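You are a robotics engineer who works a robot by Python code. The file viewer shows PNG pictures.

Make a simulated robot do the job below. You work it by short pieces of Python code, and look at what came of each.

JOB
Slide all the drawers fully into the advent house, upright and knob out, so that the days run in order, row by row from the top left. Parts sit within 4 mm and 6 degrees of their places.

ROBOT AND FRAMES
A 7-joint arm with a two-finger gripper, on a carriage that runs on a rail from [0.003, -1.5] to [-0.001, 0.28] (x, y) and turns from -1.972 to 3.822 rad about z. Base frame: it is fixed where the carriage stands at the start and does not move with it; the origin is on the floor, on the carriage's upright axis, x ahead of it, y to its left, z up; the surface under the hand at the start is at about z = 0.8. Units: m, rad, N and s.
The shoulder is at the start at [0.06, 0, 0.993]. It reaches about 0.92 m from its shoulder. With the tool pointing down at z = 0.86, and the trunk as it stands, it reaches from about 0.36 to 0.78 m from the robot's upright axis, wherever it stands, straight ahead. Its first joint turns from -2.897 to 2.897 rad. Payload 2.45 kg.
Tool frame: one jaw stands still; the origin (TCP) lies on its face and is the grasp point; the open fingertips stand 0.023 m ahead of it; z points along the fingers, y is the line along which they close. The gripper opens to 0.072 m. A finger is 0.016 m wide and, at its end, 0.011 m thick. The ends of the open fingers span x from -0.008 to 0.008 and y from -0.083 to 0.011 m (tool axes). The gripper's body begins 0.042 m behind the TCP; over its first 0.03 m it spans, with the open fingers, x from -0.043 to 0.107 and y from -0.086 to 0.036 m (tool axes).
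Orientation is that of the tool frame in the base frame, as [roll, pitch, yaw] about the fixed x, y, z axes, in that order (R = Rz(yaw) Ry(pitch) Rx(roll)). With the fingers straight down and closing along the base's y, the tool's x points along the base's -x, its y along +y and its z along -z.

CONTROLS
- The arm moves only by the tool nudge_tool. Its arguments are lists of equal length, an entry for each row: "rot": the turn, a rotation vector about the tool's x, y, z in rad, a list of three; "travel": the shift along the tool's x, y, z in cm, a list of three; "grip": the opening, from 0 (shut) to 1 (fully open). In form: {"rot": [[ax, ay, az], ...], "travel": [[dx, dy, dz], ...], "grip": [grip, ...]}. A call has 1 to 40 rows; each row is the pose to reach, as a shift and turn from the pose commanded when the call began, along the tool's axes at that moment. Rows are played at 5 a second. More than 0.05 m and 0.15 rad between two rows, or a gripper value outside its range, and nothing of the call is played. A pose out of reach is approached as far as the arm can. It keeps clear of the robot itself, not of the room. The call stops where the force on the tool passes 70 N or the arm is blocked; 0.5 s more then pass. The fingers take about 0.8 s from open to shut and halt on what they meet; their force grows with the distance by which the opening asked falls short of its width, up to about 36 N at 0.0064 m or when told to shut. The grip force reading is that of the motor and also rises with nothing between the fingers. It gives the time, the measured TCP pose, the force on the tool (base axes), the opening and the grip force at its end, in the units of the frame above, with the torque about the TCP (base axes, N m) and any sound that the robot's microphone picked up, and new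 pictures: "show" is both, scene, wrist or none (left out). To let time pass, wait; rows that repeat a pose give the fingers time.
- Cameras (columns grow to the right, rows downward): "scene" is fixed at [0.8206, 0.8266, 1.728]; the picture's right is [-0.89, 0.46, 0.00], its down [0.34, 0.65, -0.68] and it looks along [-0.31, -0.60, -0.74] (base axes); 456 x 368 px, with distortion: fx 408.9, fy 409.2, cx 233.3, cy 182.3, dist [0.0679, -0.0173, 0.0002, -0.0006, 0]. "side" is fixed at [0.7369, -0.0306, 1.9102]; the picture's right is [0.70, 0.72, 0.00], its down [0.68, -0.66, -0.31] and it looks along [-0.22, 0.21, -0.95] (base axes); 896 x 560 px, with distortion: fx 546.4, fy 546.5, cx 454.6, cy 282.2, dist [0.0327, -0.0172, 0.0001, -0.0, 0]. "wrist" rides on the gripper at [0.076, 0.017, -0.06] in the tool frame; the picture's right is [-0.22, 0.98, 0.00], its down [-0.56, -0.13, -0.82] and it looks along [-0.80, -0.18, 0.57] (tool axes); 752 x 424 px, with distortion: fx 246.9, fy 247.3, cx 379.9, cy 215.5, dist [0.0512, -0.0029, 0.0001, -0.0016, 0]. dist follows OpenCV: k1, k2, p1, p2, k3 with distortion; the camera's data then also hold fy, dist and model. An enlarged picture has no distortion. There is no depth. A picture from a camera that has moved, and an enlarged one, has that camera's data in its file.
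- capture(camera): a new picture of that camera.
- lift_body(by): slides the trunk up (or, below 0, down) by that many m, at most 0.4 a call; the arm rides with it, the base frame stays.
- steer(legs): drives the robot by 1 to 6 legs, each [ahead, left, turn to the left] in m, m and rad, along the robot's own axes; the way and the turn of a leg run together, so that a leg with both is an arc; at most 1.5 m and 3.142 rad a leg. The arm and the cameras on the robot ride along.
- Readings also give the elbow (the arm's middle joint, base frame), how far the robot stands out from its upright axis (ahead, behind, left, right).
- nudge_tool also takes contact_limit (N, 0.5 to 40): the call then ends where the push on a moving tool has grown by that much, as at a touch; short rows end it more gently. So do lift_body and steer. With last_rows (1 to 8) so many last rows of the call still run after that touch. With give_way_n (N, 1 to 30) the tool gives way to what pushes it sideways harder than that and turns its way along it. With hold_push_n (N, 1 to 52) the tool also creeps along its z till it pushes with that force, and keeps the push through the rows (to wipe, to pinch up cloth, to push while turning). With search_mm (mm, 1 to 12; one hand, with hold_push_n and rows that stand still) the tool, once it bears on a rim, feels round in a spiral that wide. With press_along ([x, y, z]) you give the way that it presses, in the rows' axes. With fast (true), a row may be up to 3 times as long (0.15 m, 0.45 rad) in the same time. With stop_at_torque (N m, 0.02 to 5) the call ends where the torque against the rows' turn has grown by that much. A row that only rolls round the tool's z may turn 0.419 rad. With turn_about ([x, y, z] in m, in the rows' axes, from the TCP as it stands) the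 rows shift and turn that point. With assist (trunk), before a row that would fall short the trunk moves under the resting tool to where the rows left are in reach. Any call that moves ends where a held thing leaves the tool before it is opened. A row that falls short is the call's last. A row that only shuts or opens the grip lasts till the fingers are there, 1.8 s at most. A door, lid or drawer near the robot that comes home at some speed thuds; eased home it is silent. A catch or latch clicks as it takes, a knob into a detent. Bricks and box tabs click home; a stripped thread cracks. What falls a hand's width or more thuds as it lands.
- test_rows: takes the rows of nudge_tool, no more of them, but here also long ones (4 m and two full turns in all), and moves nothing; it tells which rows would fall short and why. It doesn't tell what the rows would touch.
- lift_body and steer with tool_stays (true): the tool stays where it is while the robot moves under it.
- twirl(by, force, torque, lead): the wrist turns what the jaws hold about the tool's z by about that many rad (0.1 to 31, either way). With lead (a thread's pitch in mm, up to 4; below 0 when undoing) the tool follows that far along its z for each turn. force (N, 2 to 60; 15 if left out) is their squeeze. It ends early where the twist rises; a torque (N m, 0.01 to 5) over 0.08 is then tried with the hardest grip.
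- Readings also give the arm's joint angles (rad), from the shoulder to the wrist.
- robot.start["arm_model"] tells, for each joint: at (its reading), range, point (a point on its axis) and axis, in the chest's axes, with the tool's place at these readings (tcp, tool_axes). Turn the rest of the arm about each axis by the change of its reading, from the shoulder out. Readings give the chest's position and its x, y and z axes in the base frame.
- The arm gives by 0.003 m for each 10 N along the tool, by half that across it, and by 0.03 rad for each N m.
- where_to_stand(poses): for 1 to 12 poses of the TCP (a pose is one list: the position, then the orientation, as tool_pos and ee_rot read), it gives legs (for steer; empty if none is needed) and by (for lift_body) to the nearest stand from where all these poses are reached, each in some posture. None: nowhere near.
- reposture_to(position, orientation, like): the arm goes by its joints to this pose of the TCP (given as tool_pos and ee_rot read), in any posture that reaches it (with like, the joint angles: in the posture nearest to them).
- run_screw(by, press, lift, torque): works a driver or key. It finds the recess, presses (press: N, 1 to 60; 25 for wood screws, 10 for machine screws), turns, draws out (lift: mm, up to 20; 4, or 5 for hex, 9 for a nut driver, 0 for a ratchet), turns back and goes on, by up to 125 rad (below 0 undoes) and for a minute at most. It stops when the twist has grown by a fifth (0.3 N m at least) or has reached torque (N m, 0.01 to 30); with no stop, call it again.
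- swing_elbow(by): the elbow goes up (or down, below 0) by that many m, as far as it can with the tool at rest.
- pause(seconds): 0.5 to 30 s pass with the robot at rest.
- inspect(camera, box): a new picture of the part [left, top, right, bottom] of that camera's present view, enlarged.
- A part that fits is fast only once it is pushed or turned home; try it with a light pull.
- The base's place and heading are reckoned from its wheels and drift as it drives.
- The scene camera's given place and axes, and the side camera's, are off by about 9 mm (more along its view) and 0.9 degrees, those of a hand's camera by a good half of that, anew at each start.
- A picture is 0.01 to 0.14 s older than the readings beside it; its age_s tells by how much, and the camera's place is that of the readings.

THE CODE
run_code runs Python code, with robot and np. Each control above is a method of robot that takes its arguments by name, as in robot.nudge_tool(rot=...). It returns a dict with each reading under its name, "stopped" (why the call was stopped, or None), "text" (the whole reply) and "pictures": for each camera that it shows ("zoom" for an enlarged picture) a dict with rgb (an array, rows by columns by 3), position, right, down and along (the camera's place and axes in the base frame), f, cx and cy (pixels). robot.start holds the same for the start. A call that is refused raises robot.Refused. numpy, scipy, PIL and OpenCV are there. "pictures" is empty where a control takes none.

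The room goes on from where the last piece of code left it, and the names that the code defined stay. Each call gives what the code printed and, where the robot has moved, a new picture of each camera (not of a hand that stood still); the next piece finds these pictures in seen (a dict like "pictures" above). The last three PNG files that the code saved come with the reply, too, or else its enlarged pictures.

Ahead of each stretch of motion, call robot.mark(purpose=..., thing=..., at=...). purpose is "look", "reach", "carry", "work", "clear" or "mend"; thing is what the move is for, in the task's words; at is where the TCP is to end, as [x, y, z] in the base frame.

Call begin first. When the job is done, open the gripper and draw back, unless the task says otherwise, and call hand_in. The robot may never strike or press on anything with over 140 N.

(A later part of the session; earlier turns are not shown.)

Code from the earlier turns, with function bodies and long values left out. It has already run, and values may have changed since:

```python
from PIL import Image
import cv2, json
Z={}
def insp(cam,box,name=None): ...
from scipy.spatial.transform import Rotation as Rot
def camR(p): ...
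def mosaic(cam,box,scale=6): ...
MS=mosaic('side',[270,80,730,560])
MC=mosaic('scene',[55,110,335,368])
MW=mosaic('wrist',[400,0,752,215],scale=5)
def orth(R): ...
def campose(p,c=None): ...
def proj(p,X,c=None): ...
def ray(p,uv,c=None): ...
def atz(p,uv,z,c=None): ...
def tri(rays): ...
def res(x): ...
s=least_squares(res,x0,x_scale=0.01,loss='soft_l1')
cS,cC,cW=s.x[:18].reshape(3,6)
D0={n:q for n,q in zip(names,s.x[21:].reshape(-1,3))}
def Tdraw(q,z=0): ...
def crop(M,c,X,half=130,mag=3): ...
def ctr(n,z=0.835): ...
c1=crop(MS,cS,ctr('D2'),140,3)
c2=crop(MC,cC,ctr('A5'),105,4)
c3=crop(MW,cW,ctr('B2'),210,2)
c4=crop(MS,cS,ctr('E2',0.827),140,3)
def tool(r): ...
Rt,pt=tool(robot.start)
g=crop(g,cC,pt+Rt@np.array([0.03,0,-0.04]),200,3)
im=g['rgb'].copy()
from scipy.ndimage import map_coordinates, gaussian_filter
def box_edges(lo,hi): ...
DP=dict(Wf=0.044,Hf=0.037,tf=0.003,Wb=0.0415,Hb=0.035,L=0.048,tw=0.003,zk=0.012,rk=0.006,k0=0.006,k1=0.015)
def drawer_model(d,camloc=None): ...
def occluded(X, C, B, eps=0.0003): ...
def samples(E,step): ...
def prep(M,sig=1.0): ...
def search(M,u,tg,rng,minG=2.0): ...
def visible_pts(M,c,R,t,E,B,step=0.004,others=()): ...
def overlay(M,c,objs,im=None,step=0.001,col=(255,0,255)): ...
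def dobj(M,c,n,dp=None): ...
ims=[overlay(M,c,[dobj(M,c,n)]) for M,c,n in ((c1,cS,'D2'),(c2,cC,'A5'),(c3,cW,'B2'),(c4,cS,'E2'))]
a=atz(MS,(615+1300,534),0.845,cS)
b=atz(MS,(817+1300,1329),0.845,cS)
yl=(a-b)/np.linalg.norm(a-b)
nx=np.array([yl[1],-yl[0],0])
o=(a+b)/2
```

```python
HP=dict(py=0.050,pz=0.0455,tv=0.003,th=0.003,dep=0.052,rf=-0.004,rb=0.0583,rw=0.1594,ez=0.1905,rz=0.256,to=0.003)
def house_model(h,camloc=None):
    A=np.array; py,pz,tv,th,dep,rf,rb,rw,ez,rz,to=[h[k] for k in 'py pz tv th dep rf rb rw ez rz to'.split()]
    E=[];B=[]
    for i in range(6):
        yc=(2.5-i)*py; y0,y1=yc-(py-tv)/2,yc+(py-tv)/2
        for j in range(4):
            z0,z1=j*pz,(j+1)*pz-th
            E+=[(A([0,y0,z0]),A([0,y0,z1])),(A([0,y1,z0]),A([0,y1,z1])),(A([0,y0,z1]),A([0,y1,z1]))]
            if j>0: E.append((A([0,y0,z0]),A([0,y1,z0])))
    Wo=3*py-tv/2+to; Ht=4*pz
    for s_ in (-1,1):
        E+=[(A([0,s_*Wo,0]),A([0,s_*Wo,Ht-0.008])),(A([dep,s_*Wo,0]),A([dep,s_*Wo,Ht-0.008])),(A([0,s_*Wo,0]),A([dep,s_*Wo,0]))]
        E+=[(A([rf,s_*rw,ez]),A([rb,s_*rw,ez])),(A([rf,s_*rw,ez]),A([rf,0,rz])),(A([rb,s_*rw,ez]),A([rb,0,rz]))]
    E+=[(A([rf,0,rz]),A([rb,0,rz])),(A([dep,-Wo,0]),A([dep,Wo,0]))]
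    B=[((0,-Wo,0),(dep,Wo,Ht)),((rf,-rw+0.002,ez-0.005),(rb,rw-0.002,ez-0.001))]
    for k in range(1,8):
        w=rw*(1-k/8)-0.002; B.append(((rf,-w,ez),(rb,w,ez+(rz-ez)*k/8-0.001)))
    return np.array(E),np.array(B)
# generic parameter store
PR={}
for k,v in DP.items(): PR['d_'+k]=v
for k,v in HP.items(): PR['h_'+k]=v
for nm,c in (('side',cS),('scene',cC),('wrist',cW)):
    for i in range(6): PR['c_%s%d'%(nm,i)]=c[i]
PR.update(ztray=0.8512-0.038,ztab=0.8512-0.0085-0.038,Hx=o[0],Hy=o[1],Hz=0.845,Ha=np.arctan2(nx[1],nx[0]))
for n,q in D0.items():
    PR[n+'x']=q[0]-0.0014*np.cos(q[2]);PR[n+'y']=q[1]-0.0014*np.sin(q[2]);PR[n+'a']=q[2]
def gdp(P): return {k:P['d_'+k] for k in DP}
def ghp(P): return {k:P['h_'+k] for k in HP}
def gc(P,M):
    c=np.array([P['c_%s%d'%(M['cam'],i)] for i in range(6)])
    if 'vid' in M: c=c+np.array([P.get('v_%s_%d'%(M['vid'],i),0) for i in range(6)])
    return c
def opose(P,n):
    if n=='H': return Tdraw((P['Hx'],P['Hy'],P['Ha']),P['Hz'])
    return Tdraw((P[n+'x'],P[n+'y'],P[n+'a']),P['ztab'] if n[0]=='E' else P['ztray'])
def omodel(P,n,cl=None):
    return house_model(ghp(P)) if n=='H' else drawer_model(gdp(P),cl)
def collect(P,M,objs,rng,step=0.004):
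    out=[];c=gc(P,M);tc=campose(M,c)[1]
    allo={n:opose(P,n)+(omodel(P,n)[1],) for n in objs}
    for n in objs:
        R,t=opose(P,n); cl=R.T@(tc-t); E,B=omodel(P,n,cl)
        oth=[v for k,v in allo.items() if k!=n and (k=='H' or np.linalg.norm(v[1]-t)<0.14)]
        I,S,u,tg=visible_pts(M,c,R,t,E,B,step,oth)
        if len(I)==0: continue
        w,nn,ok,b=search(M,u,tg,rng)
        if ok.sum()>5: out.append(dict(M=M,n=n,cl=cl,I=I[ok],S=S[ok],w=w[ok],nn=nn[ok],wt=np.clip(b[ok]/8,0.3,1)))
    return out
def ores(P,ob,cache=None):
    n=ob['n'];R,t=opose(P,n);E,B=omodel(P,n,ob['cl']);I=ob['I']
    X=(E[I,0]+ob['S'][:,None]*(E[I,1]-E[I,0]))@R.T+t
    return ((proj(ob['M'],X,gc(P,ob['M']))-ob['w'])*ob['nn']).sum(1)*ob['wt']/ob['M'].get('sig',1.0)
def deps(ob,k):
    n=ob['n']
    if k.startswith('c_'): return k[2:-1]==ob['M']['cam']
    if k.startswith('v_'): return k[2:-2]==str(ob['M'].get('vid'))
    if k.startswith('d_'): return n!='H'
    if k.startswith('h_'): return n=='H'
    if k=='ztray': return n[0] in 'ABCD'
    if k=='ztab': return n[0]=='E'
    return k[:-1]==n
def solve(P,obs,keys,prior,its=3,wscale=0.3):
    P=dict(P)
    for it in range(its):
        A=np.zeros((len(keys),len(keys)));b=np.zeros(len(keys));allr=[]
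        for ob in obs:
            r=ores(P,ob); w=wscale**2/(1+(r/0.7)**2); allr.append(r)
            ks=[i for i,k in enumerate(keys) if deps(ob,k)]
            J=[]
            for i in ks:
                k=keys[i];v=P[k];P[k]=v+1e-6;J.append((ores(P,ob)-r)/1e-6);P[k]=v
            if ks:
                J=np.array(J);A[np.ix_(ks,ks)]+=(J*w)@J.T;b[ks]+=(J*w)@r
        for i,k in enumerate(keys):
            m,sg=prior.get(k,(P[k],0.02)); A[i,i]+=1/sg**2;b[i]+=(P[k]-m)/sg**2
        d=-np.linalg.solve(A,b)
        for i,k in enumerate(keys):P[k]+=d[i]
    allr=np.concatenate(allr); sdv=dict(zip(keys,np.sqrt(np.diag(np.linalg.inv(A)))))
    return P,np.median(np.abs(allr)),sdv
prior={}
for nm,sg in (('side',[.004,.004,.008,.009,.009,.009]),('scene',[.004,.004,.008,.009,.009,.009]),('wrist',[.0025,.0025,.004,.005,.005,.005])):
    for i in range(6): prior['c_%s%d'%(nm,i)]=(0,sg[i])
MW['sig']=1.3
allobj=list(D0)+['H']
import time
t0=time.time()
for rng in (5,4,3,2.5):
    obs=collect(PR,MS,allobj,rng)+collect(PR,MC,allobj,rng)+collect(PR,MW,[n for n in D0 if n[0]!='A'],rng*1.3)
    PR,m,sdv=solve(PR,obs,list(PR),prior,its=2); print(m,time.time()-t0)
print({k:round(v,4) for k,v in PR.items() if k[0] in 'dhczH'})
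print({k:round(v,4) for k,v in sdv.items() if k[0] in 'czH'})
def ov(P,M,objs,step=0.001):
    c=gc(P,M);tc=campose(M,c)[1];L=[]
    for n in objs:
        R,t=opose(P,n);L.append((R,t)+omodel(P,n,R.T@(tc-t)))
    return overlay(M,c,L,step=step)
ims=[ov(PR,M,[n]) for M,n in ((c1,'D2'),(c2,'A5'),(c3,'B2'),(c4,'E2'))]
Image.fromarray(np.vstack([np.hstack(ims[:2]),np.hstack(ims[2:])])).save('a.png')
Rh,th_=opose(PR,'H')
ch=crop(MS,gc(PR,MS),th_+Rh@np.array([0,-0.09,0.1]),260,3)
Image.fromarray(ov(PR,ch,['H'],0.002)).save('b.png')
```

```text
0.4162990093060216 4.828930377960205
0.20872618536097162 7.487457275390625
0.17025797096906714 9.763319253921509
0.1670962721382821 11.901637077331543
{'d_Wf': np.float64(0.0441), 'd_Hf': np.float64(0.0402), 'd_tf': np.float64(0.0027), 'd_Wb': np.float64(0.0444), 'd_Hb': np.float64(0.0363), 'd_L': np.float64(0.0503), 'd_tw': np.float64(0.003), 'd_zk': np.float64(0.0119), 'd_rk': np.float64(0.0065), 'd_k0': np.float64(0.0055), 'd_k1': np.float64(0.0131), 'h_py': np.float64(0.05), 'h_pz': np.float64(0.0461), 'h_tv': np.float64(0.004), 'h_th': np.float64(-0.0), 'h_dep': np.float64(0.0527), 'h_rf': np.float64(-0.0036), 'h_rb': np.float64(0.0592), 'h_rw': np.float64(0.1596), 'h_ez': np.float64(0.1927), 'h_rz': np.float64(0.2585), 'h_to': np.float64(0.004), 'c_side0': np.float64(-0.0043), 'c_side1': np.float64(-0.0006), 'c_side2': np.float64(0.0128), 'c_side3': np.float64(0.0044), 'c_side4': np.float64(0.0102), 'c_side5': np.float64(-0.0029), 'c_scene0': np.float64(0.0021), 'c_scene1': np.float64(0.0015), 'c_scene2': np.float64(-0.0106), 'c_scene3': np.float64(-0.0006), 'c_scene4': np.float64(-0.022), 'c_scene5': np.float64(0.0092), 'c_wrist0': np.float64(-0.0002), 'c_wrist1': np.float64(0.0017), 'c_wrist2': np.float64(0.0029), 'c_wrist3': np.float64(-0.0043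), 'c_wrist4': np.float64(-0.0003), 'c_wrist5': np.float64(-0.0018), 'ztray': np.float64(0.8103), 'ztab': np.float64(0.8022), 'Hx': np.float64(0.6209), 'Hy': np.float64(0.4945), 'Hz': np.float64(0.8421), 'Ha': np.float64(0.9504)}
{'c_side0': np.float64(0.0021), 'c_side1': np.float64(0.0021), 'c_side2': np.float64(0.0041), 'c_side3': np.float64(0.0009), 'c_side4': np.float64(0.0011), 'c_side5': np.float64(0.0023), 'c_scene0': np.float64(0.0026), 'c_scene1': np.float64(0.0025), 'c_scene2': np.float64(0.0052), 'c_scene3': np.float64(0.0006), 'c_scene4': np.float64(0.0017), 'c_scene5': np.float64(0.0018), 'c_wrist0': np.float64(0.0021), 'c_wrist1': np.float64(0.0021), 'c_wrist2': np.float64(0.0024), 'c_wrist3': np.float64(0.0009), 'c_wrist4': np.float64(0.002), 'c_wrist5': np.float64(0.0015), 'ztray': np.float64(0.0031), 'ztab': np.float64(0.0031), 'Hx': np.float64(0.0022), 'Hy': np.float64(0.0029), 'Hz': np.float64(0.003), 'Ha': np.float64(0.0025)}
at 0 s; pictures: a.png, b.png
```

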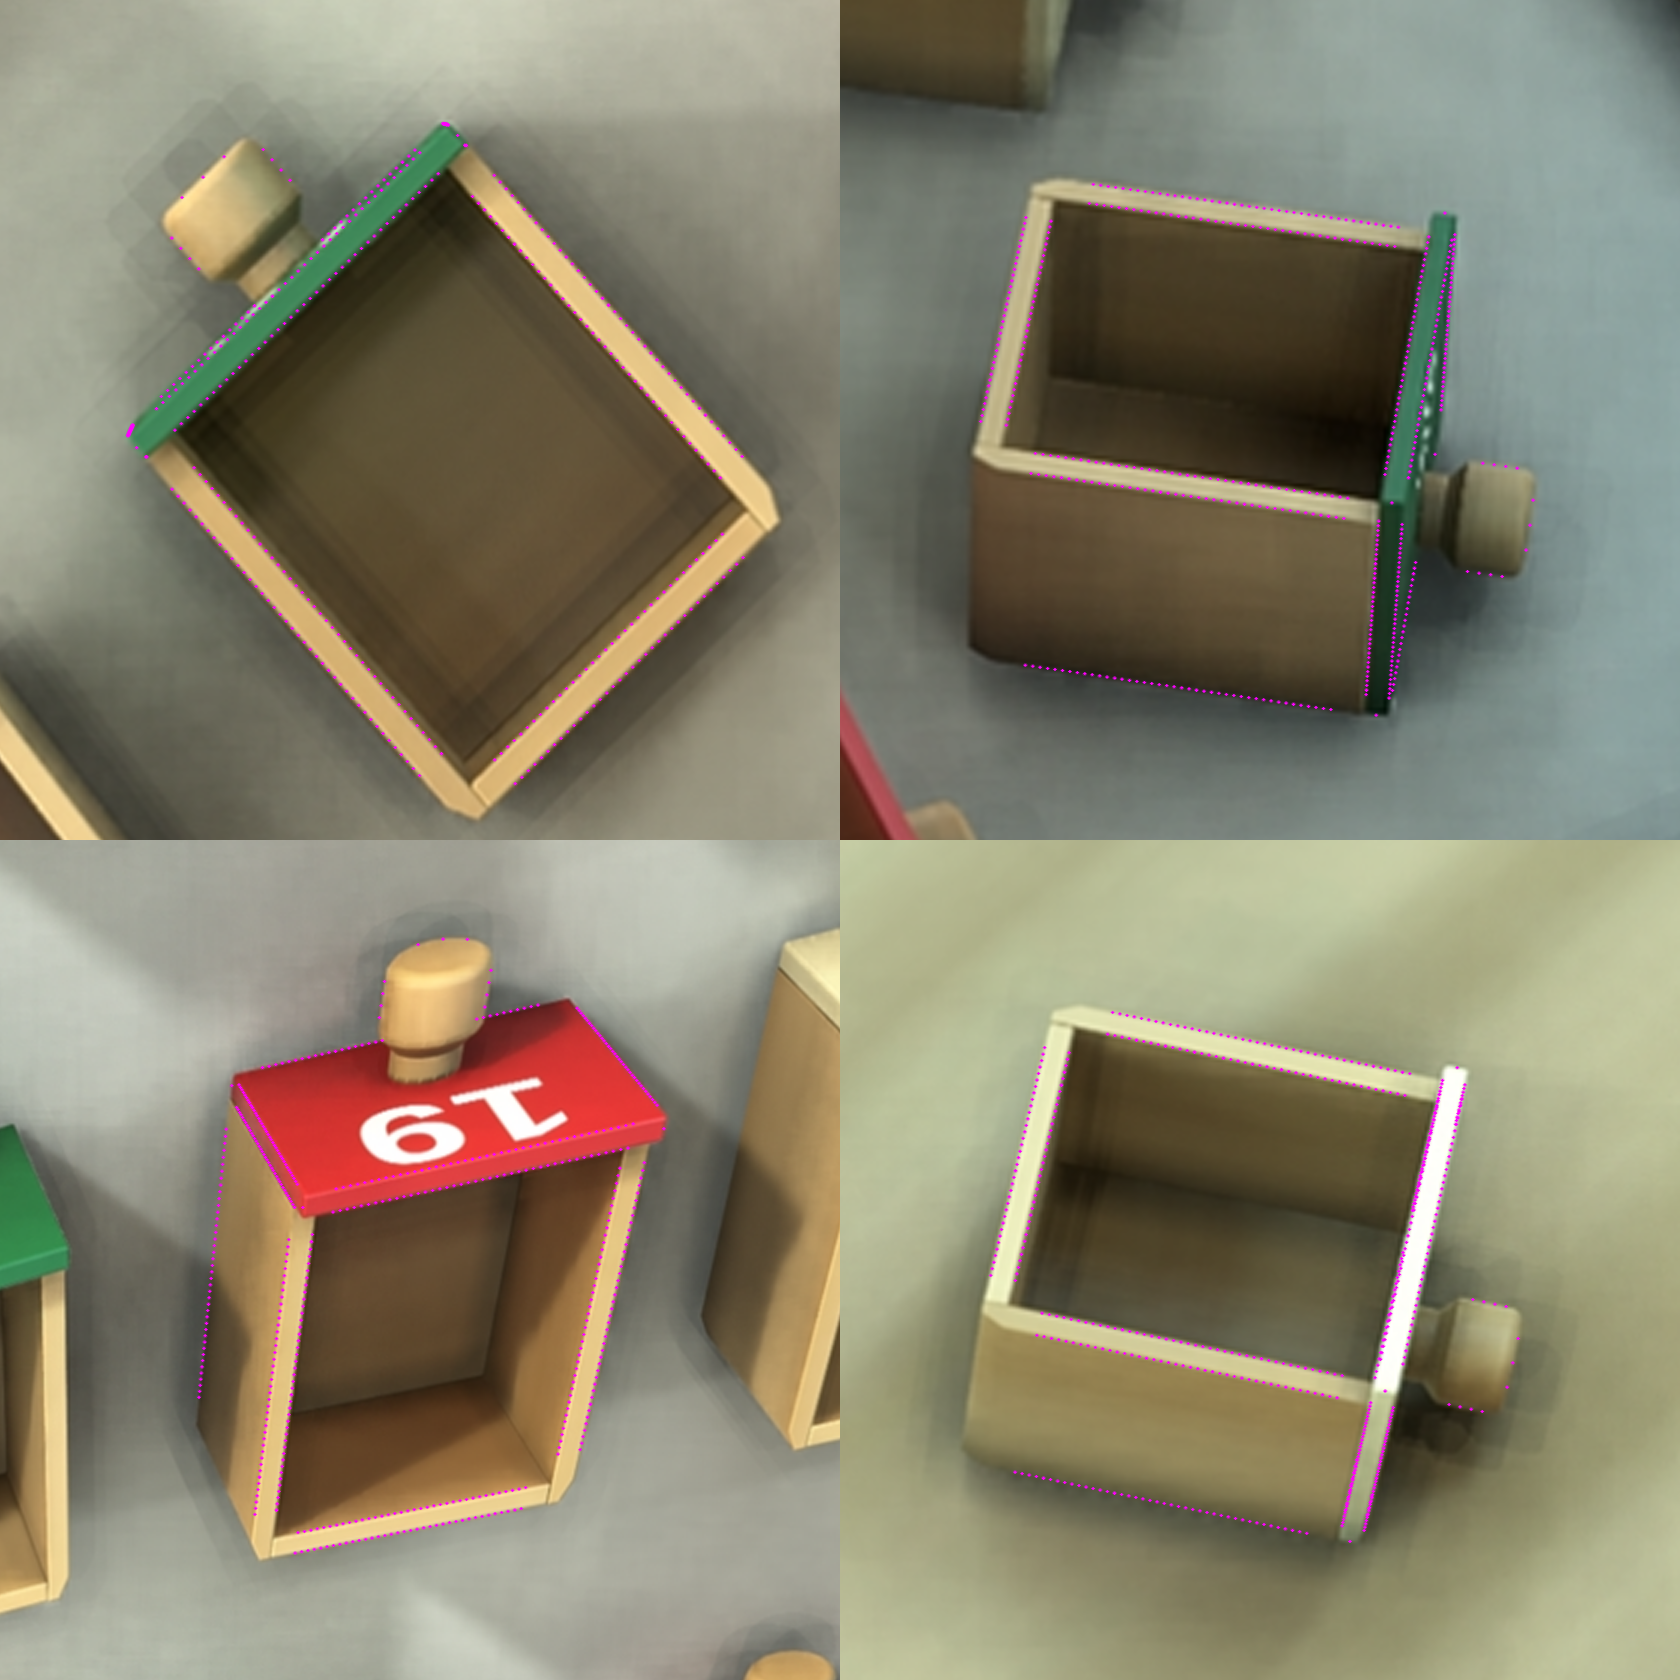

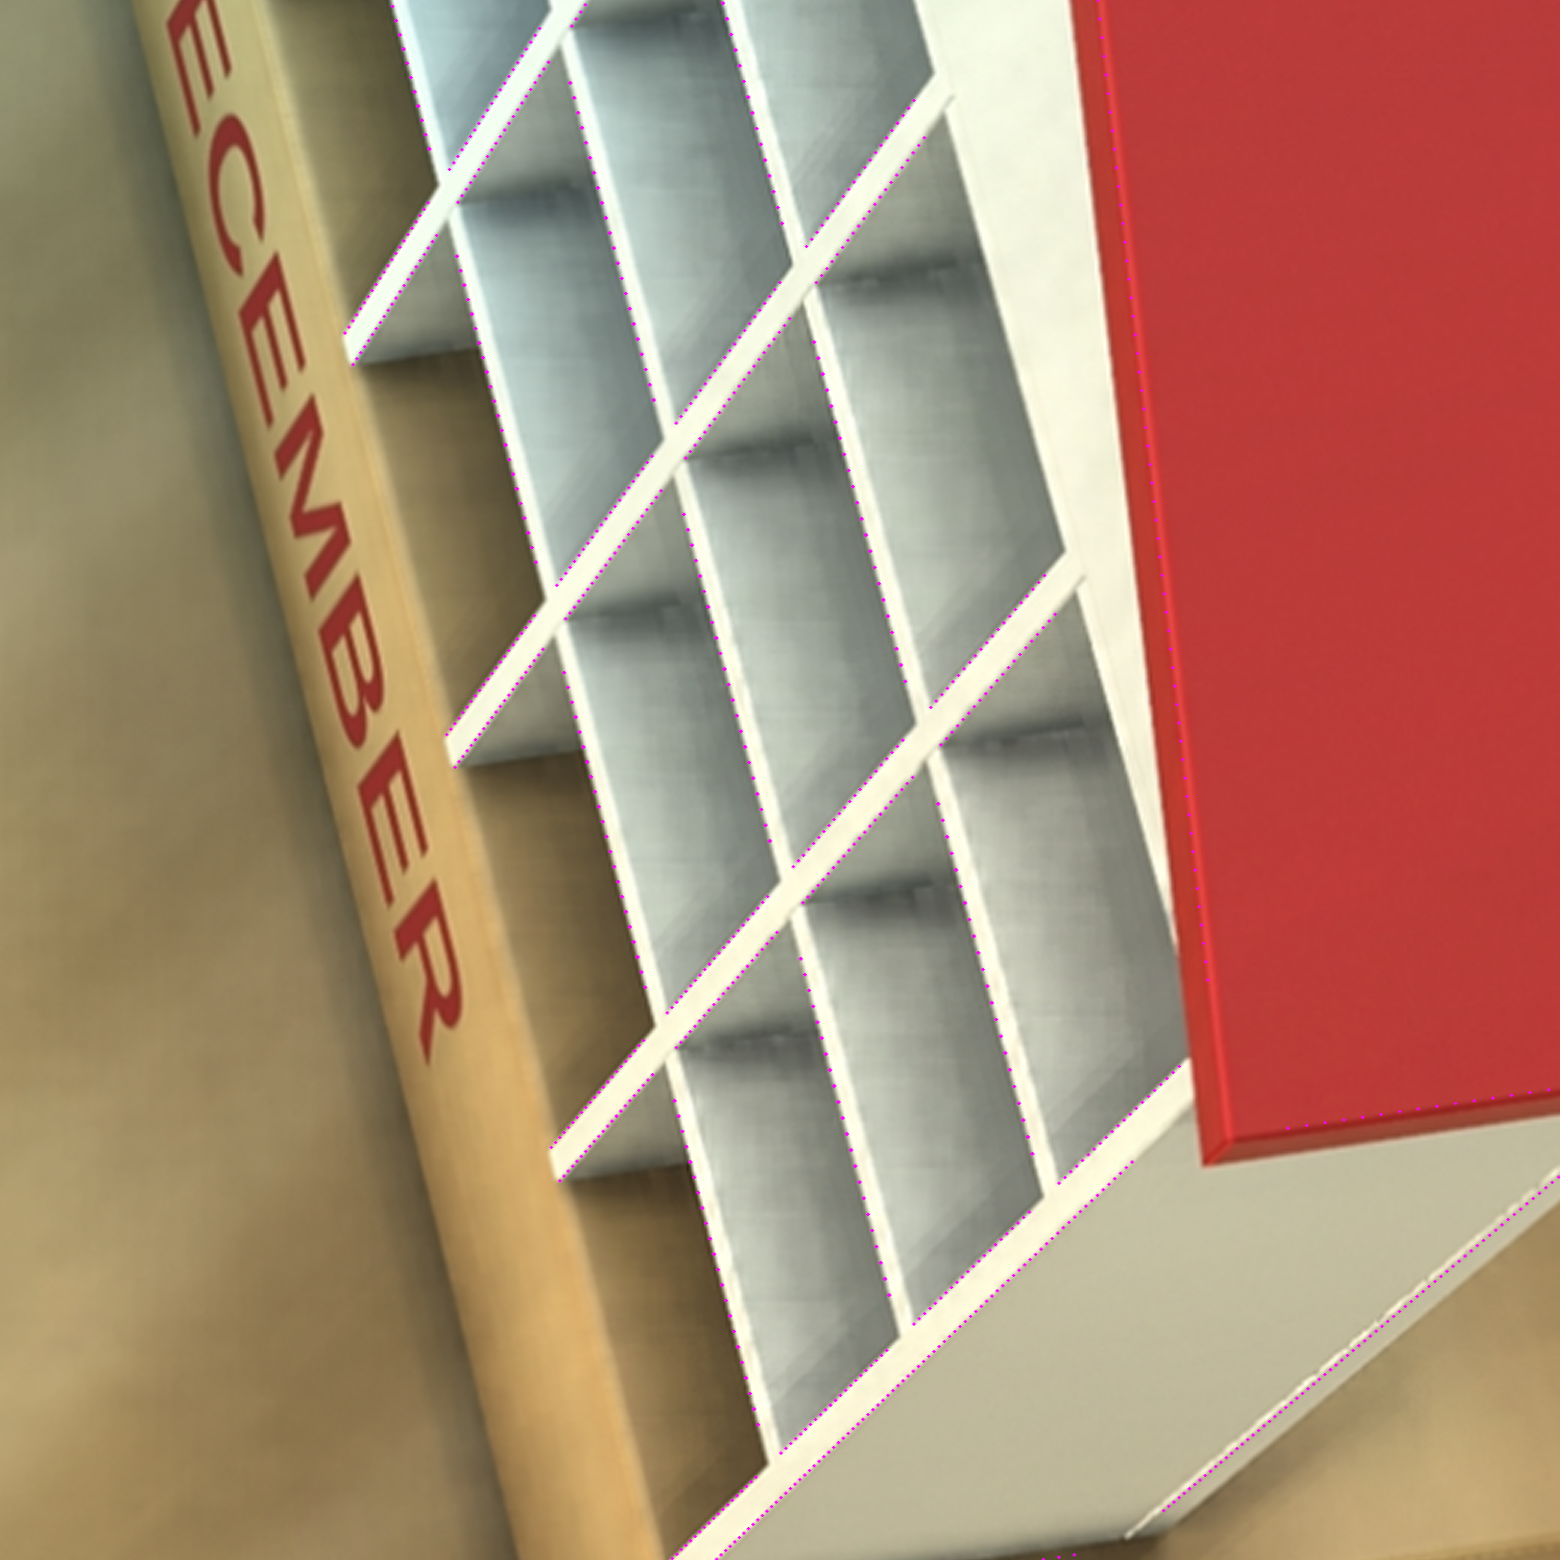

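```python
PR.update(h_th=0.004,h_tv=0.004,h_to=0.004,h_py=0.05,h_pz=0.046,h_dep=0.055)
Rh,th_=opose(PR,'H')
PR['Hx']+=0.0012*Rh[0,0];PR['Hy']+=0.0012*Rh[1,0];PR['Hz']+=0.0045;PR['h_ez']-=0.0045;PR['h_rz']-=0.0045;PR['h_rf']-=0.001;PR['h_rb']-=0.001
_hm=house_model
def house_model(h,camloc=None):
    E,B=_hm(h); A=np.array; ex=[]
    for i in range(7):
        y=(3-i)*h['py']
        for s_ in (-1,1): ex.append((A([0.001,y+s_*h['tv']/2,0]),A([0.009,y+s_*h['tv']/2,0])))
    return E,B
PR['Hz']=PR['ztab']+0.04; PR['h_ez']=0.1927;PR['h_rz']=0.2585
PR['Hx']=0.6209+0.0008*Rh[0,0];PR['Hy']=0.4945+0.0008*Rh[1,0]
fixed=['h_th','h_tv','h_to','h_py','h_pz']
for rng in (3,2,2):
    obs=collect(PR,MS,allobj,rng)+collect(PR,MC,allobj,rng)+collect(PR,MW,[n for n in D0 if n[0]!='A'],rng*1.3)
    PR,m,sdv=solve(PR,obs,[k for k in PR if k not in fixed],prior,its=2); print(m)
def show(P,pre): print({k:round(float(v),4) for k,v in P.items() if k[0] in pre})
show(PR,'dhzH')
Image.fromarray(ov(PR,ch,['H'],0.002)[500:,300:]).save('b.png')
cS,cC=gc(PR,MS),gc(PR,MC)
for k,(a,b) in {'boxtop':((403,2340),(512,129)),'trayNR':((45,1695),(938,94)),'trayNL':((1048,803),(1373,662)),'div1':((470,2503),(432,165)),'div2':((620,2519),(372,183))}.items():
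    X=tri([ray(MS,a,cS),ray(MC,b,cC)]); print(k,X,proj(MC,X,cC)-b)
for u in [(62,375),(333,1121),(1373,662),(938,94)]: print(atz(MC,u,0.821,cC))
for u in [(0,1215),(1773,100),(1883,100)]: print('table',atz(MS,u,0.802,cS))
Image.fromarray(MW['rgb'][::-1,::-1][300:1075,600:1760]).save('a.png')
```

```text
0.2025283926443993
0.18044925719755622
0.1739494079032382
{'d_Wf': 0.0441, 'd_Hf': 0.0402, 'd_tf': 0.0027, 'd_Wb': 0.0444, 'd_Hb': 0.0362, 'd_L': 0.0502, 'd_tw': 0.003, 'd_zk': 0.0119, 'd_rk': 0.0064, 'd_k0': 0.0055, 'd_k1': 0.0131, 'h_py': 0.05, 'h_pz': 0.046, 'h_tv': 0.004, 'h_th': 0.004, 'h_dep': 0.0562, 'h_rf': -0.0035, 'h_rb': 0.0594, 'h_rw': 0.1596, 'h_ez': 0.192, 'h_rz': 0.2575, 'h_to': 0.004, 'ztray': 0.8106, 'ztab': 0.8026, 'Hx': 0.6208, 'Hy': 0.494, 'Hz': 0.8435, 'Ha': 0.9503}
boxtop [ 0.5912 -0.2059  0.8589] [-1.2202  0.3742]
trayNR [ 0.3523 -0.1664  0.8255] [ 0.7538 -0.3498]
trayNL [0.3497 0.2929 0.8219] [ 0.6661 -0.3262]
div1 [ 0.6359 -0.2255  0.8346] [-4.61    1.2527]
div2 [ 0.6736 -0.1913  0.8638] [-2.8177  0.7173]
[ 0.8494 -0.169   0.821 ]
[0.8468 0.2969 0.821 ]
[0.3496 0.2924 0.821 ]
[ 0.3505 -0.1712  0.821 ]
table [ 0.1989 -0.0749  0.802 ]
table [0.3231 0.7116 0.802 ]
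table [0.3534 0.7423 0.802 ]
at 0 s; pictures: b.png, a.png
```

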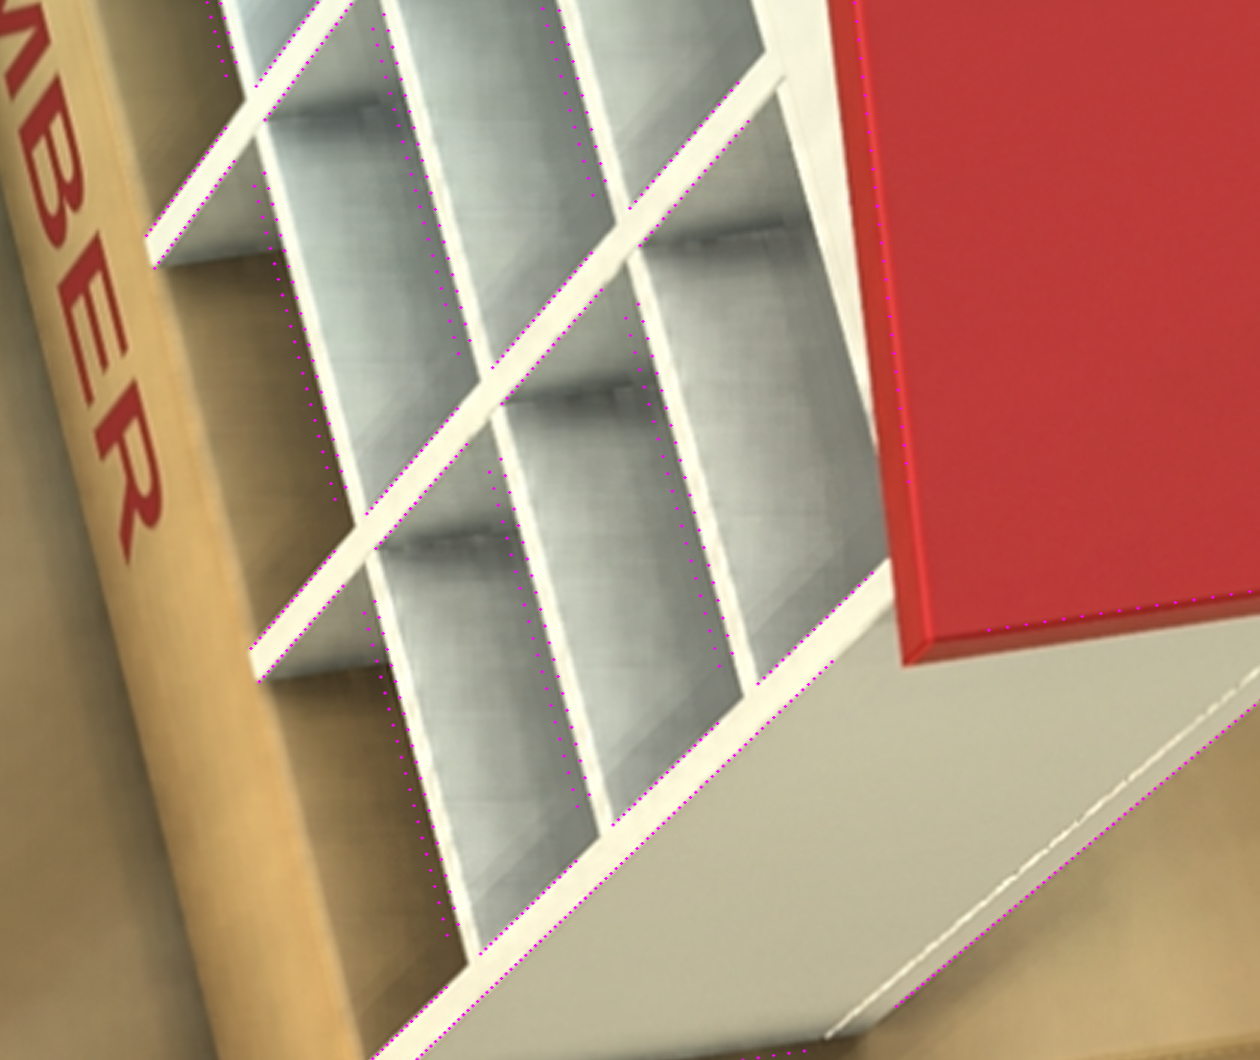

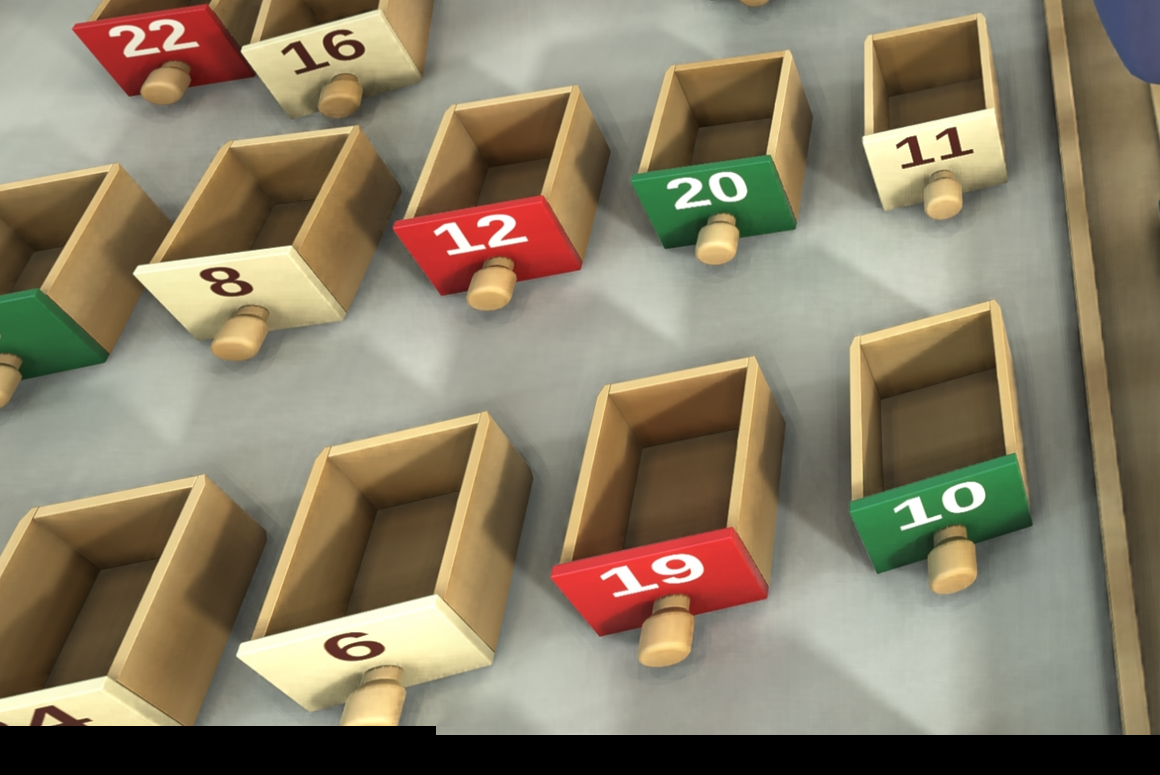

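```python
PR['Hx']+=0.0013*Rh[0,0];PR['Hy']+=0.0013*Rh[1,0];PR['h_rf']-=0.0013;PR['h_rb']-=0.0013;PR['h_dep']-=0.0013
print('box',atz(MC,(885,15),0.859,cC),atz(MC,(512,129),0.859,cC))
AM=robot.start['arm_model']; Q0=np.array(AM['at']); PT=np.array(AM['point']); AX=np.array(AM['axis']); AX/=np.linalg.norm(AX,axis=1,keepdims=True); RG=np.array(AM['range'])
def fk(q):
    R=np.eye(3);t=np.zeros(3);pts=[];axs=[]
    for i in range(7):
        pts.append(R@PT[i]+t);axs.append(R@AX[i])
        Ri=Rot.from_rotvec(AX[i]*(q[i]-Q0[i])).as_matrix(); t=t+R@(PT[i]-Ri@PT[i]); R=R@Ri
    return R@orth(np.array(AM['tool_axes']).T),R@np.array(AM['tcp'])+t,np.array(pts),np.array(axs)
def ik(Rg,pg,q,its=30,home=None):
    q=q.copy()
    for i in range(its):
        R,p,pts,axs=fk(q); e=np.r_[pg-p,0.3*Rot.from_matrix(Rg@R.T).as_rotvec()]
        J=np.vstack([np.cross(axs,p-pts).T,0.3*axs.T]); Ji=J.T@np.linalg.inv(J@J.T+1e-5*np.eye(6))
        dq=Ji@e
        if home is not None and i<its-5: dq+=(np.eye(7)-Ji@J)@(np.array([0,0,-q[2],0,0,0,0])*0.3)
        dq*=min(1,0.3/np.abs(dq).max()) if np.abs(dq).max()>0 else 1
        q=np.clip(q+dq,RG[:,0],RG[:,1])
        if np.linalg.norm(e)<1e-5 and home is None: break
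    return q,np.linalg.norm(e)
def Rtool(yaw,th):
    f=np.array([np.cos(yaw),np.sin(yaw),0]);up=np.array([0,0,1.]);y=np.cross(up,f)
    z=np.cos(th)*f-np.sin(th)*up; return np.array([np.cross(y,z),y,z]).T
TH=np.radians(55)
def grasp_rel(th=TH,tipx=-0.0098,tipz=-0.004,y=0.0060):
    R=Rtool(0,th); tip=np.array([tipx,y,0.012+tipz]); return R,tip-0.023*R[:,2]
def at_obj(R,t,rel,off=(0,0,0)): return R@rel[0],t+R@(rel[1]+np.array(off))
def cell(P,day):
    R,t=opose(P,'H'); i=(day-1)%6;j=3-(day-1)//6
    return R,t+R@np.array([0,(2.5-i)*P['h_py'],j*P['h_pz']])
G=grasp_rel()
T={n:at_obj(*opose(PR,n),G) for n in D0 if n[0]!='E'}
for d in (1,6,19,24):
    T['h%d'%d]=at_obj(*cell(PR,d),G); T['p%d'%d]=at_obj(*cell(PR,d),G,(-0.065,0,0))
for y0 in (0.1,0.2,0.27):
  for dz in (-0.12,-0.17,-0.22):
    sh=np.array([0.06,y0,0.993+dz]); D={k:np.linalg.norm(p-0.1816*R[:,2]-sh) for k,(R,p) in T.items()}
    a=min(D,key=D.get);b=max(D,key=D.get); print(y0,dz,a,round(D[a],3),b,round(D[b],3))
for y0,dz in ((0.2,-0.19),(0.27,-0.2)):
    print(y0,dz); q=Q0.copy()
    for k,(R,p) in T.items():
        qq,e=ik(R,p-np.array([0,y0,0.993+dz]),Q0,60,home=1); print(k,np.round(qq,2),round(e,4))
```

```text
box [ 0.3664 -0.2067  0.859 ] [ 0.5905 -0.2058  0.859 ]
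0.1 -0.12 A3 0.25 h6 0.687
0.1 -0.17 A3 0.277 h6 0.709
0.1 -0.22 A3 0.309 h6 0.734
0.2 -0.12 A4 0.288 h6 0.661
0.2 -0.17 A4 0.311 h6 0.684
0.2 -0.22 A4 0.34 h6 0.71
0.27 -0.12 A4 0.295 D1 0.678
0.27 -0.17 A4 0.317 D1 0.688
0.27 -0.22 A4 0.346 D1 0.702
0.2 -0.19
A1 [ 0.97  0.21  0.    2.15  0.76  0.73 -1.91] 0.0
A2 [ 0.86  0.11  0.    2.31  0.85  0.65 -1.91] 0.0
A3 [ 0.68 -0.01 -0.    2.45  0.97  0.49 -1.78] 0.0
A4 [-0.02 -0.03  0.    2.47 -1.22  0.48  1.52] 0.0
A5 [-0.38  0.04  0.    2.4  -1.2   0.72  1.66] 0.0
B1 [ 0.77  0.38  0.    1.89  0.66  0.7  -1.66] 0.0
B2 [ 0.63  0.27  0.    2.07  0.77  0.5  -1.5 ] 0.0
B3 [ 0.48  0.2   0.    2.18  0.83  0.4  -1.42] 0.0
B4 [ 0.28  0.14  0.    2.27  0.74  0.24 -1.06] 0.0
B5 [ 0.1   0.11  0.    2.3   0.56  0.18 -0.77] 0.0
B6 [-0.18  0.12  0.    2.29 -0.88  0.24  0.97] 0.0
C1 [ 0.62  0.56  0.    1.57  0.48  0.71 -1.32] 0.0
C2 [ 0.48  0.46  0.    1.75  0.47  0.5  -1.04] 0.0
C3 [ 0.36  0.41  0.    1.84  0.47  0.42 -0.94] 0.0
C4 [ 0.19  0.36  0.01  1.92  0.18  0.3  -0.43] 0.0
C5 [ 0.06  0.35  0.01  1.95  0.09  0.28 -0.29] 0.0
C6 [-0.08  0.35  0.01  1.94 -0.12  0.28 -0.01] 0.0
D1 [ 0.49  0.79  0.    1.13  0.16  0.8  -0.84] 0.0
D2 [ 0.4   0.71  0.    1.29  0.2   0.7  -0.8 ] 0.0
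D3 [ 0.21  0.72  0.    1.27 -0.18  0.63 -0.13] 0.0
D4 [ 0.21  0.57  0.    1.55  0.33  0.57 -0.9 ] 0.0
D5 [ 0.04  0.59  0.    1.51 -0.09  0.49 -0.19] 0.0
h1 [-0.61  0.26  0.    1.52  0.02  0.93 -0.72] 0.0
p1 [-0.56  0.11  0.    1.72  0.09  0.89 -0.8 ] 0.0
h6 [-0.21  0.65  0.    0.88  0.04  1.39 -1.22] 0.0
p6 [-0.13  0.49  0.    1.15  0.13  1.3  -1.32] 0.0
h19 [-0.61  0.35  0.    1.82  0.35  0.5  -0.84] 0.0
p19 [-0.56  0.22  0.    2.02  0.5   0.45 -1.01] 0.0
h24 [-0.21  0.67  0.    1.27  0.31  0.95 -1.31] 0.0
p24 [-0.13  0.55  0.    1.49  0.41  0.9  -1.46] 0.0
0.27 -0.2
A1 [ 1.06  0.32  0.    1.95  0.62  0.86 -1.9 ] 0.0
A2 [ 0.98  0.21  0.    2.13  0.7   0.78 -1.92] 0.0
A3 [ 0.85  0.08 -0.    2.3   0.81  0.64 -1.83] 0.0
A4 [ 0.24 -0.03  0.    2.43 -1.04  0.33  1.19] 0.0
A5 [-0.14 -0.02  0.    2.43 -1.16  0.58  1.5 ] 0.0
B1 [ 0.87  0.47  0.    1.69  0.54  0.85 -1.67] 0.0
B2 [ 0.75  0.35  0.    1.91  0.65  0.65 -1.53] 0.0
B3 [ 0.63  0.26  0.    2.05  0.72  0.55 -1.5 ] 0.0
B4 [ 0.46  0.17  0.    2.18  0.74  0.39 -1.28] 0.0
B5 [ 0.3   0.12  0.    2.24  0.73  0.32 -1.17] 0.0
B6 [ 0.03  0.09  0.    2.28 -0.23  0.18  0.18] 0.0
C1 [ 0.72  0.66  0.    1.36  0.38  0.88 -1.37] 0.0
C2 [ 0.6   0.53  0.    1.59  0.42  0.65 -1.14] 0.0
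C3 [ 0.49  0.46  0.    1.73  0.46  0.56 -1.09] 0.0
C4 [ 0.34  0.39  0.    1.84  0.35  0.41 -0.75] 0.0
C5 [ 0.22  0.35  0.    1.9   0.33  0.37 -0.69] 0.0
C6 [ 0.08  0.33  0.01  1.93  0.21  0.33 -0.48] 0.0
D1 [ 0.58  0.91  0.    0.86  0.11  1.   -0.94] 0.0
D2 [ 0.5   0.79  0.    1.1   0.18  0.86 -0.93] 0.0
D3 [ 0.32  0.77  0.    1.15 -0.1   0.72 -0.33] 0.0
D4 [ 0.33  0.6   0.    1.46  0.34  0.69 -1.05] 0.0
D5 [ 0.16  0.6   0.    1.47  0.05  0.55 -0.44] 0.0
h1 [-0.48  0.16  0.    1.62  0.1   0.98 -0.9 ] 0.0
p1 [-0.4   0.03  0.    1.79  0.16  0.97 -1.01] 0.0
h6 [-0.09  0.61  0.    0.91  0.06  1.46 -1.35] 0.0
p6 [ 0.    0.48  0.    1.14  0.13  1.4  -1.47] 0.0
h19 [-0.48  0.26  0.    1.92  0.47  0.55 -1.09] 0.0
p19 [-0.4   0.14  0.    2.1   0.58  0.55 -1.27] 0.0
h24 [-0.09  0.63  0.    1.3   0.33  1.02 -1.45] 0.0
p24 [ 0.    0.53  0.    1.49  0.4   1.   -1.6 ] 0.0
at 0 s; pictures: none, as the robot has not moved
```

```python
def wrist_mosaic(scale=4,box=None):
    P=robot.start['pictures']['wrist']; H,W=424,752
    l,t,r,b=box or (0,0,W,H)
    tw,thh=W/scale,H/scale; F=P['f']*scale
    cx=(P['cx']-l)*scale; cy=(P['cy']-t)*scale; w=int((r-l)*scale);h=int((b-t)*scale)
    acc=np.zeros((h,w,3),np.float32);wt=np.zeros((h,w),np.float32)
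    nx=int(np.ceil(max(r-l-tw,0)/(tw*0.9)))+1; ny=int(np.ceil(max(b-t-thh,0)/(thh*0.9)))+1
    for x in np.linspace(l,max(l,r-tw),nx):
        for y in np.linspace(t,max(t,b-thh),ny):
            x0=min(max(x,0),W-tw);y0=min(max(y,0),H-thh)
            p=robot.inspect(camera='wrist',box=[float(x0),float(y0),float(x0+tw),float(y0+thh)])['pictures']['zoom']
            s_=F/p['f']; M=np.array([[s_,0,cx-s_*p['cx']],[0,s_,cy-s_*p['cy']]])
            im=cv2.warpAffine(p['rgb'].astype(np.float32),M,(w,h),flags=cv2.INTER_LINEAR)
            hh,ww=p['rgb'].shape[:2]
            m=np.minimum.outer(np.minimum(np.arange(hh),np.arange(hh)[::-1]),np.minimum(np.arange(ww),np.arange(ww)[::-1])).astype(np.float32)
            m=cv2.warpAffine(np.clip(m-2,0,30)**2,M,(w,h)); acc+=im*m[...,None];wt+=m
    img=(acc/np.maximum(wt,1e-6)[...,None]).clip(0,255).astype(np.uint8)
    return dict(rgb=img,f=F,cx=cx,cy=cy,position=np.array(p['position']),right=np.array(p['right']),down=np.array(p['down']),along=np.array(p['along']),cam='wrist')
robot.mark(purpose='reach',thing='drawers in the front row of the tray',at=[0.424,0.061,0.957])
r=robot.steer(legs=[[0,0.25,0]]); print(r['text'])
V1=wrist_mosaic(3,(0,0,752,300)); V1['r']=r
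r=robot.lift_body(by=-0.2); print(r['text'])
V2=wrist_mosaic(3,(0,0,752,300)); V2['r']=r
Image.fromarray(V1['rgb'][::-1,::-1]).save('a.png');Image.fromarray(V2['rgb'][::-1,::-1]).save('b.png')
```

```text
time_s: 2.0
tool_pos: [0.4255, 0.0654, 1.1563]
ee_rot: [3.141, -0.001, -3.134]
wrist_force: [0.4, -0.7, 0.7]
moment: [-0.01, 0.04, -0.01]
width: 0.072
gripper_force: 0.1
joint angles: [0.585, 0.126, 0.12, 1.724, -0.466, 1.538, -0.911]
elbow: [0.1351, 0.2044, 1.3921]
trunk travel left (down, up): [-0.476, 0.114]
robot x, y, heading: [-0.0008, 0.2502, 0.006]
stands out: [0.489, 0.228, 0.24, 1.961]
chest position: [-0.0003, 0.2501, 0.9921]
chest axes: [[1.0, 0.0069, 0.0], [-0.0069, 1.0, 0.0001], [0.0, -0.0001, 1.0]]
time_s: 5.0
tool_pos: [0.4265, 0.0652, 0.9581]
ee_rot: [3.141, -0.001, -3.134]
wrist_force: [-0.7, 0.2, -0.2]
moment: [-0.02, 0.02, 0.0]
width: 0.072
gripper_force: 0.1
joint angles: [0.588, 0.126, 0.126, 1.724, -0.466, 1.538, -0.909]
elbow: [0.1347, 0.2046, 1.192]
trunk travel left (down, up): [-0.276, 0.314]
robot x, y, heading: [-0.0022, 0.2514, 0.005]
stands out: [0.49, 0.228, 0.24, 1.961]
chest position: [-0.0006, 0.2515, 0.7928]
chest axes: [[1.0, 0.0069, 0.0], [-0.0069, 1.0, 0.0], [0.0, 0.0, 1.0]]
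at 5 s; pictures: scene, wrist, side
```

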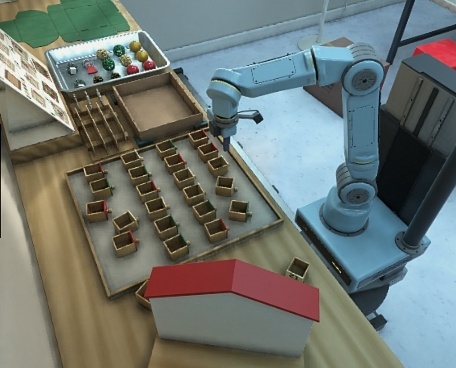

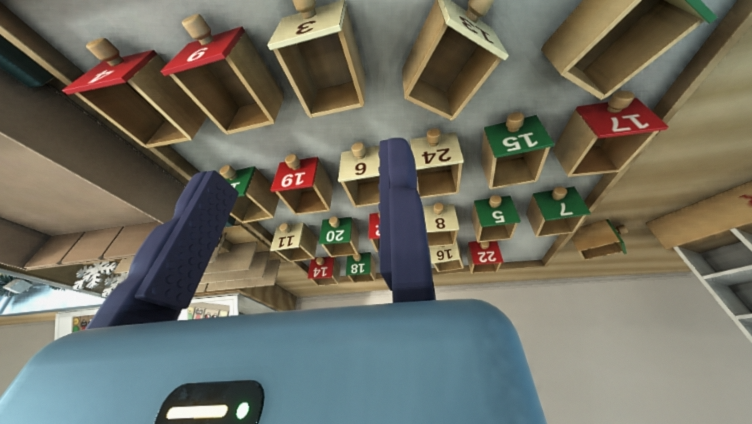

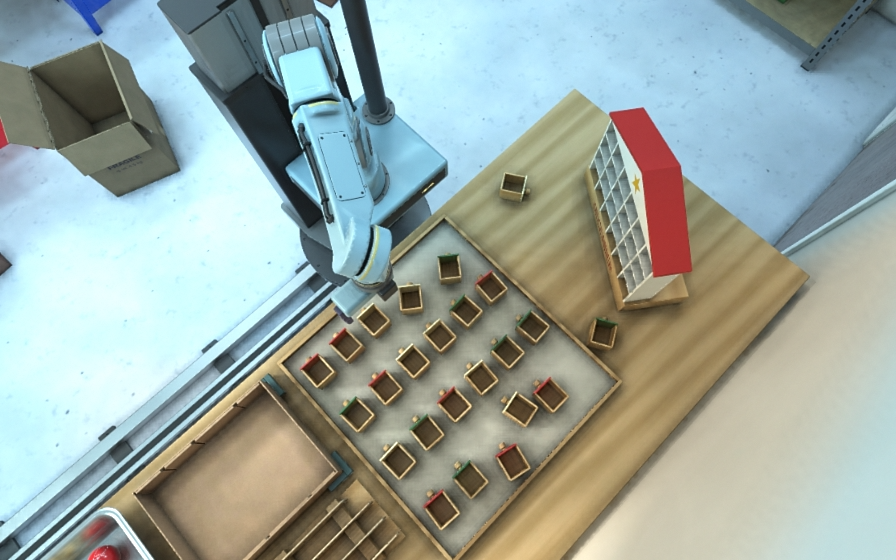

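```python
def small(im,w=1500):
    s_=w/im.shape[1]; return cv2.resize(im,None,fx=s_,fy=s_,interpolation=cv2.INTER_AREA)
def save(name,im): Image.fromarray(np.ascontiguousarray(im)).save(name)
print({k:v for k,v in V2.items() if k not in('rgb','r','g')})
for V in (V1,V2,dict(MW,r=robot.start)):
    Rt,pt=tool(V['r']); Rc,tc=campose(V); print(Rt.T@(tc-pt),(Rc@Rt).ravel())
save('a.png',np.vstack([small(ov(PR,V,allobj,0.002))[::-1,::-1] for V in (V1,V2)]))
```

```text
{'f': 740.7, 'cx': 1139.6999999999998, 'cy': 646.5, 'position': array([0.3495, 0.081 , 1.0163]), 'right': array([ 0.2125,  0.9771, -0.0009]), 'down': array([ 0.5604, -0.1212,  0.8193]), 'along': array([ 0.8005, -0.1747, -0.5733]), 'cam': 'wrist'}
[ 0.0774  0.0169 -0.0601] [-0.2203  0.9754  0.0011 -0.5597 -0.1255 -0.8191 -0.7989 -0.1811  0.5736]
[ 0.0769  0.0164 -0.0581] [-0.22    0.9755  0.0012 -0.5586 -0.1249 -0.82   -0.7997 -0.1811  0.5724]
[ 0.0769  0.0178 -0.0594] [-0.2174  0.9761 -0.0009 -0.56   -0.1255 -0.8189 -0.7994 -0.1775  0.5739]
at 5 s; pictures: a.png
```

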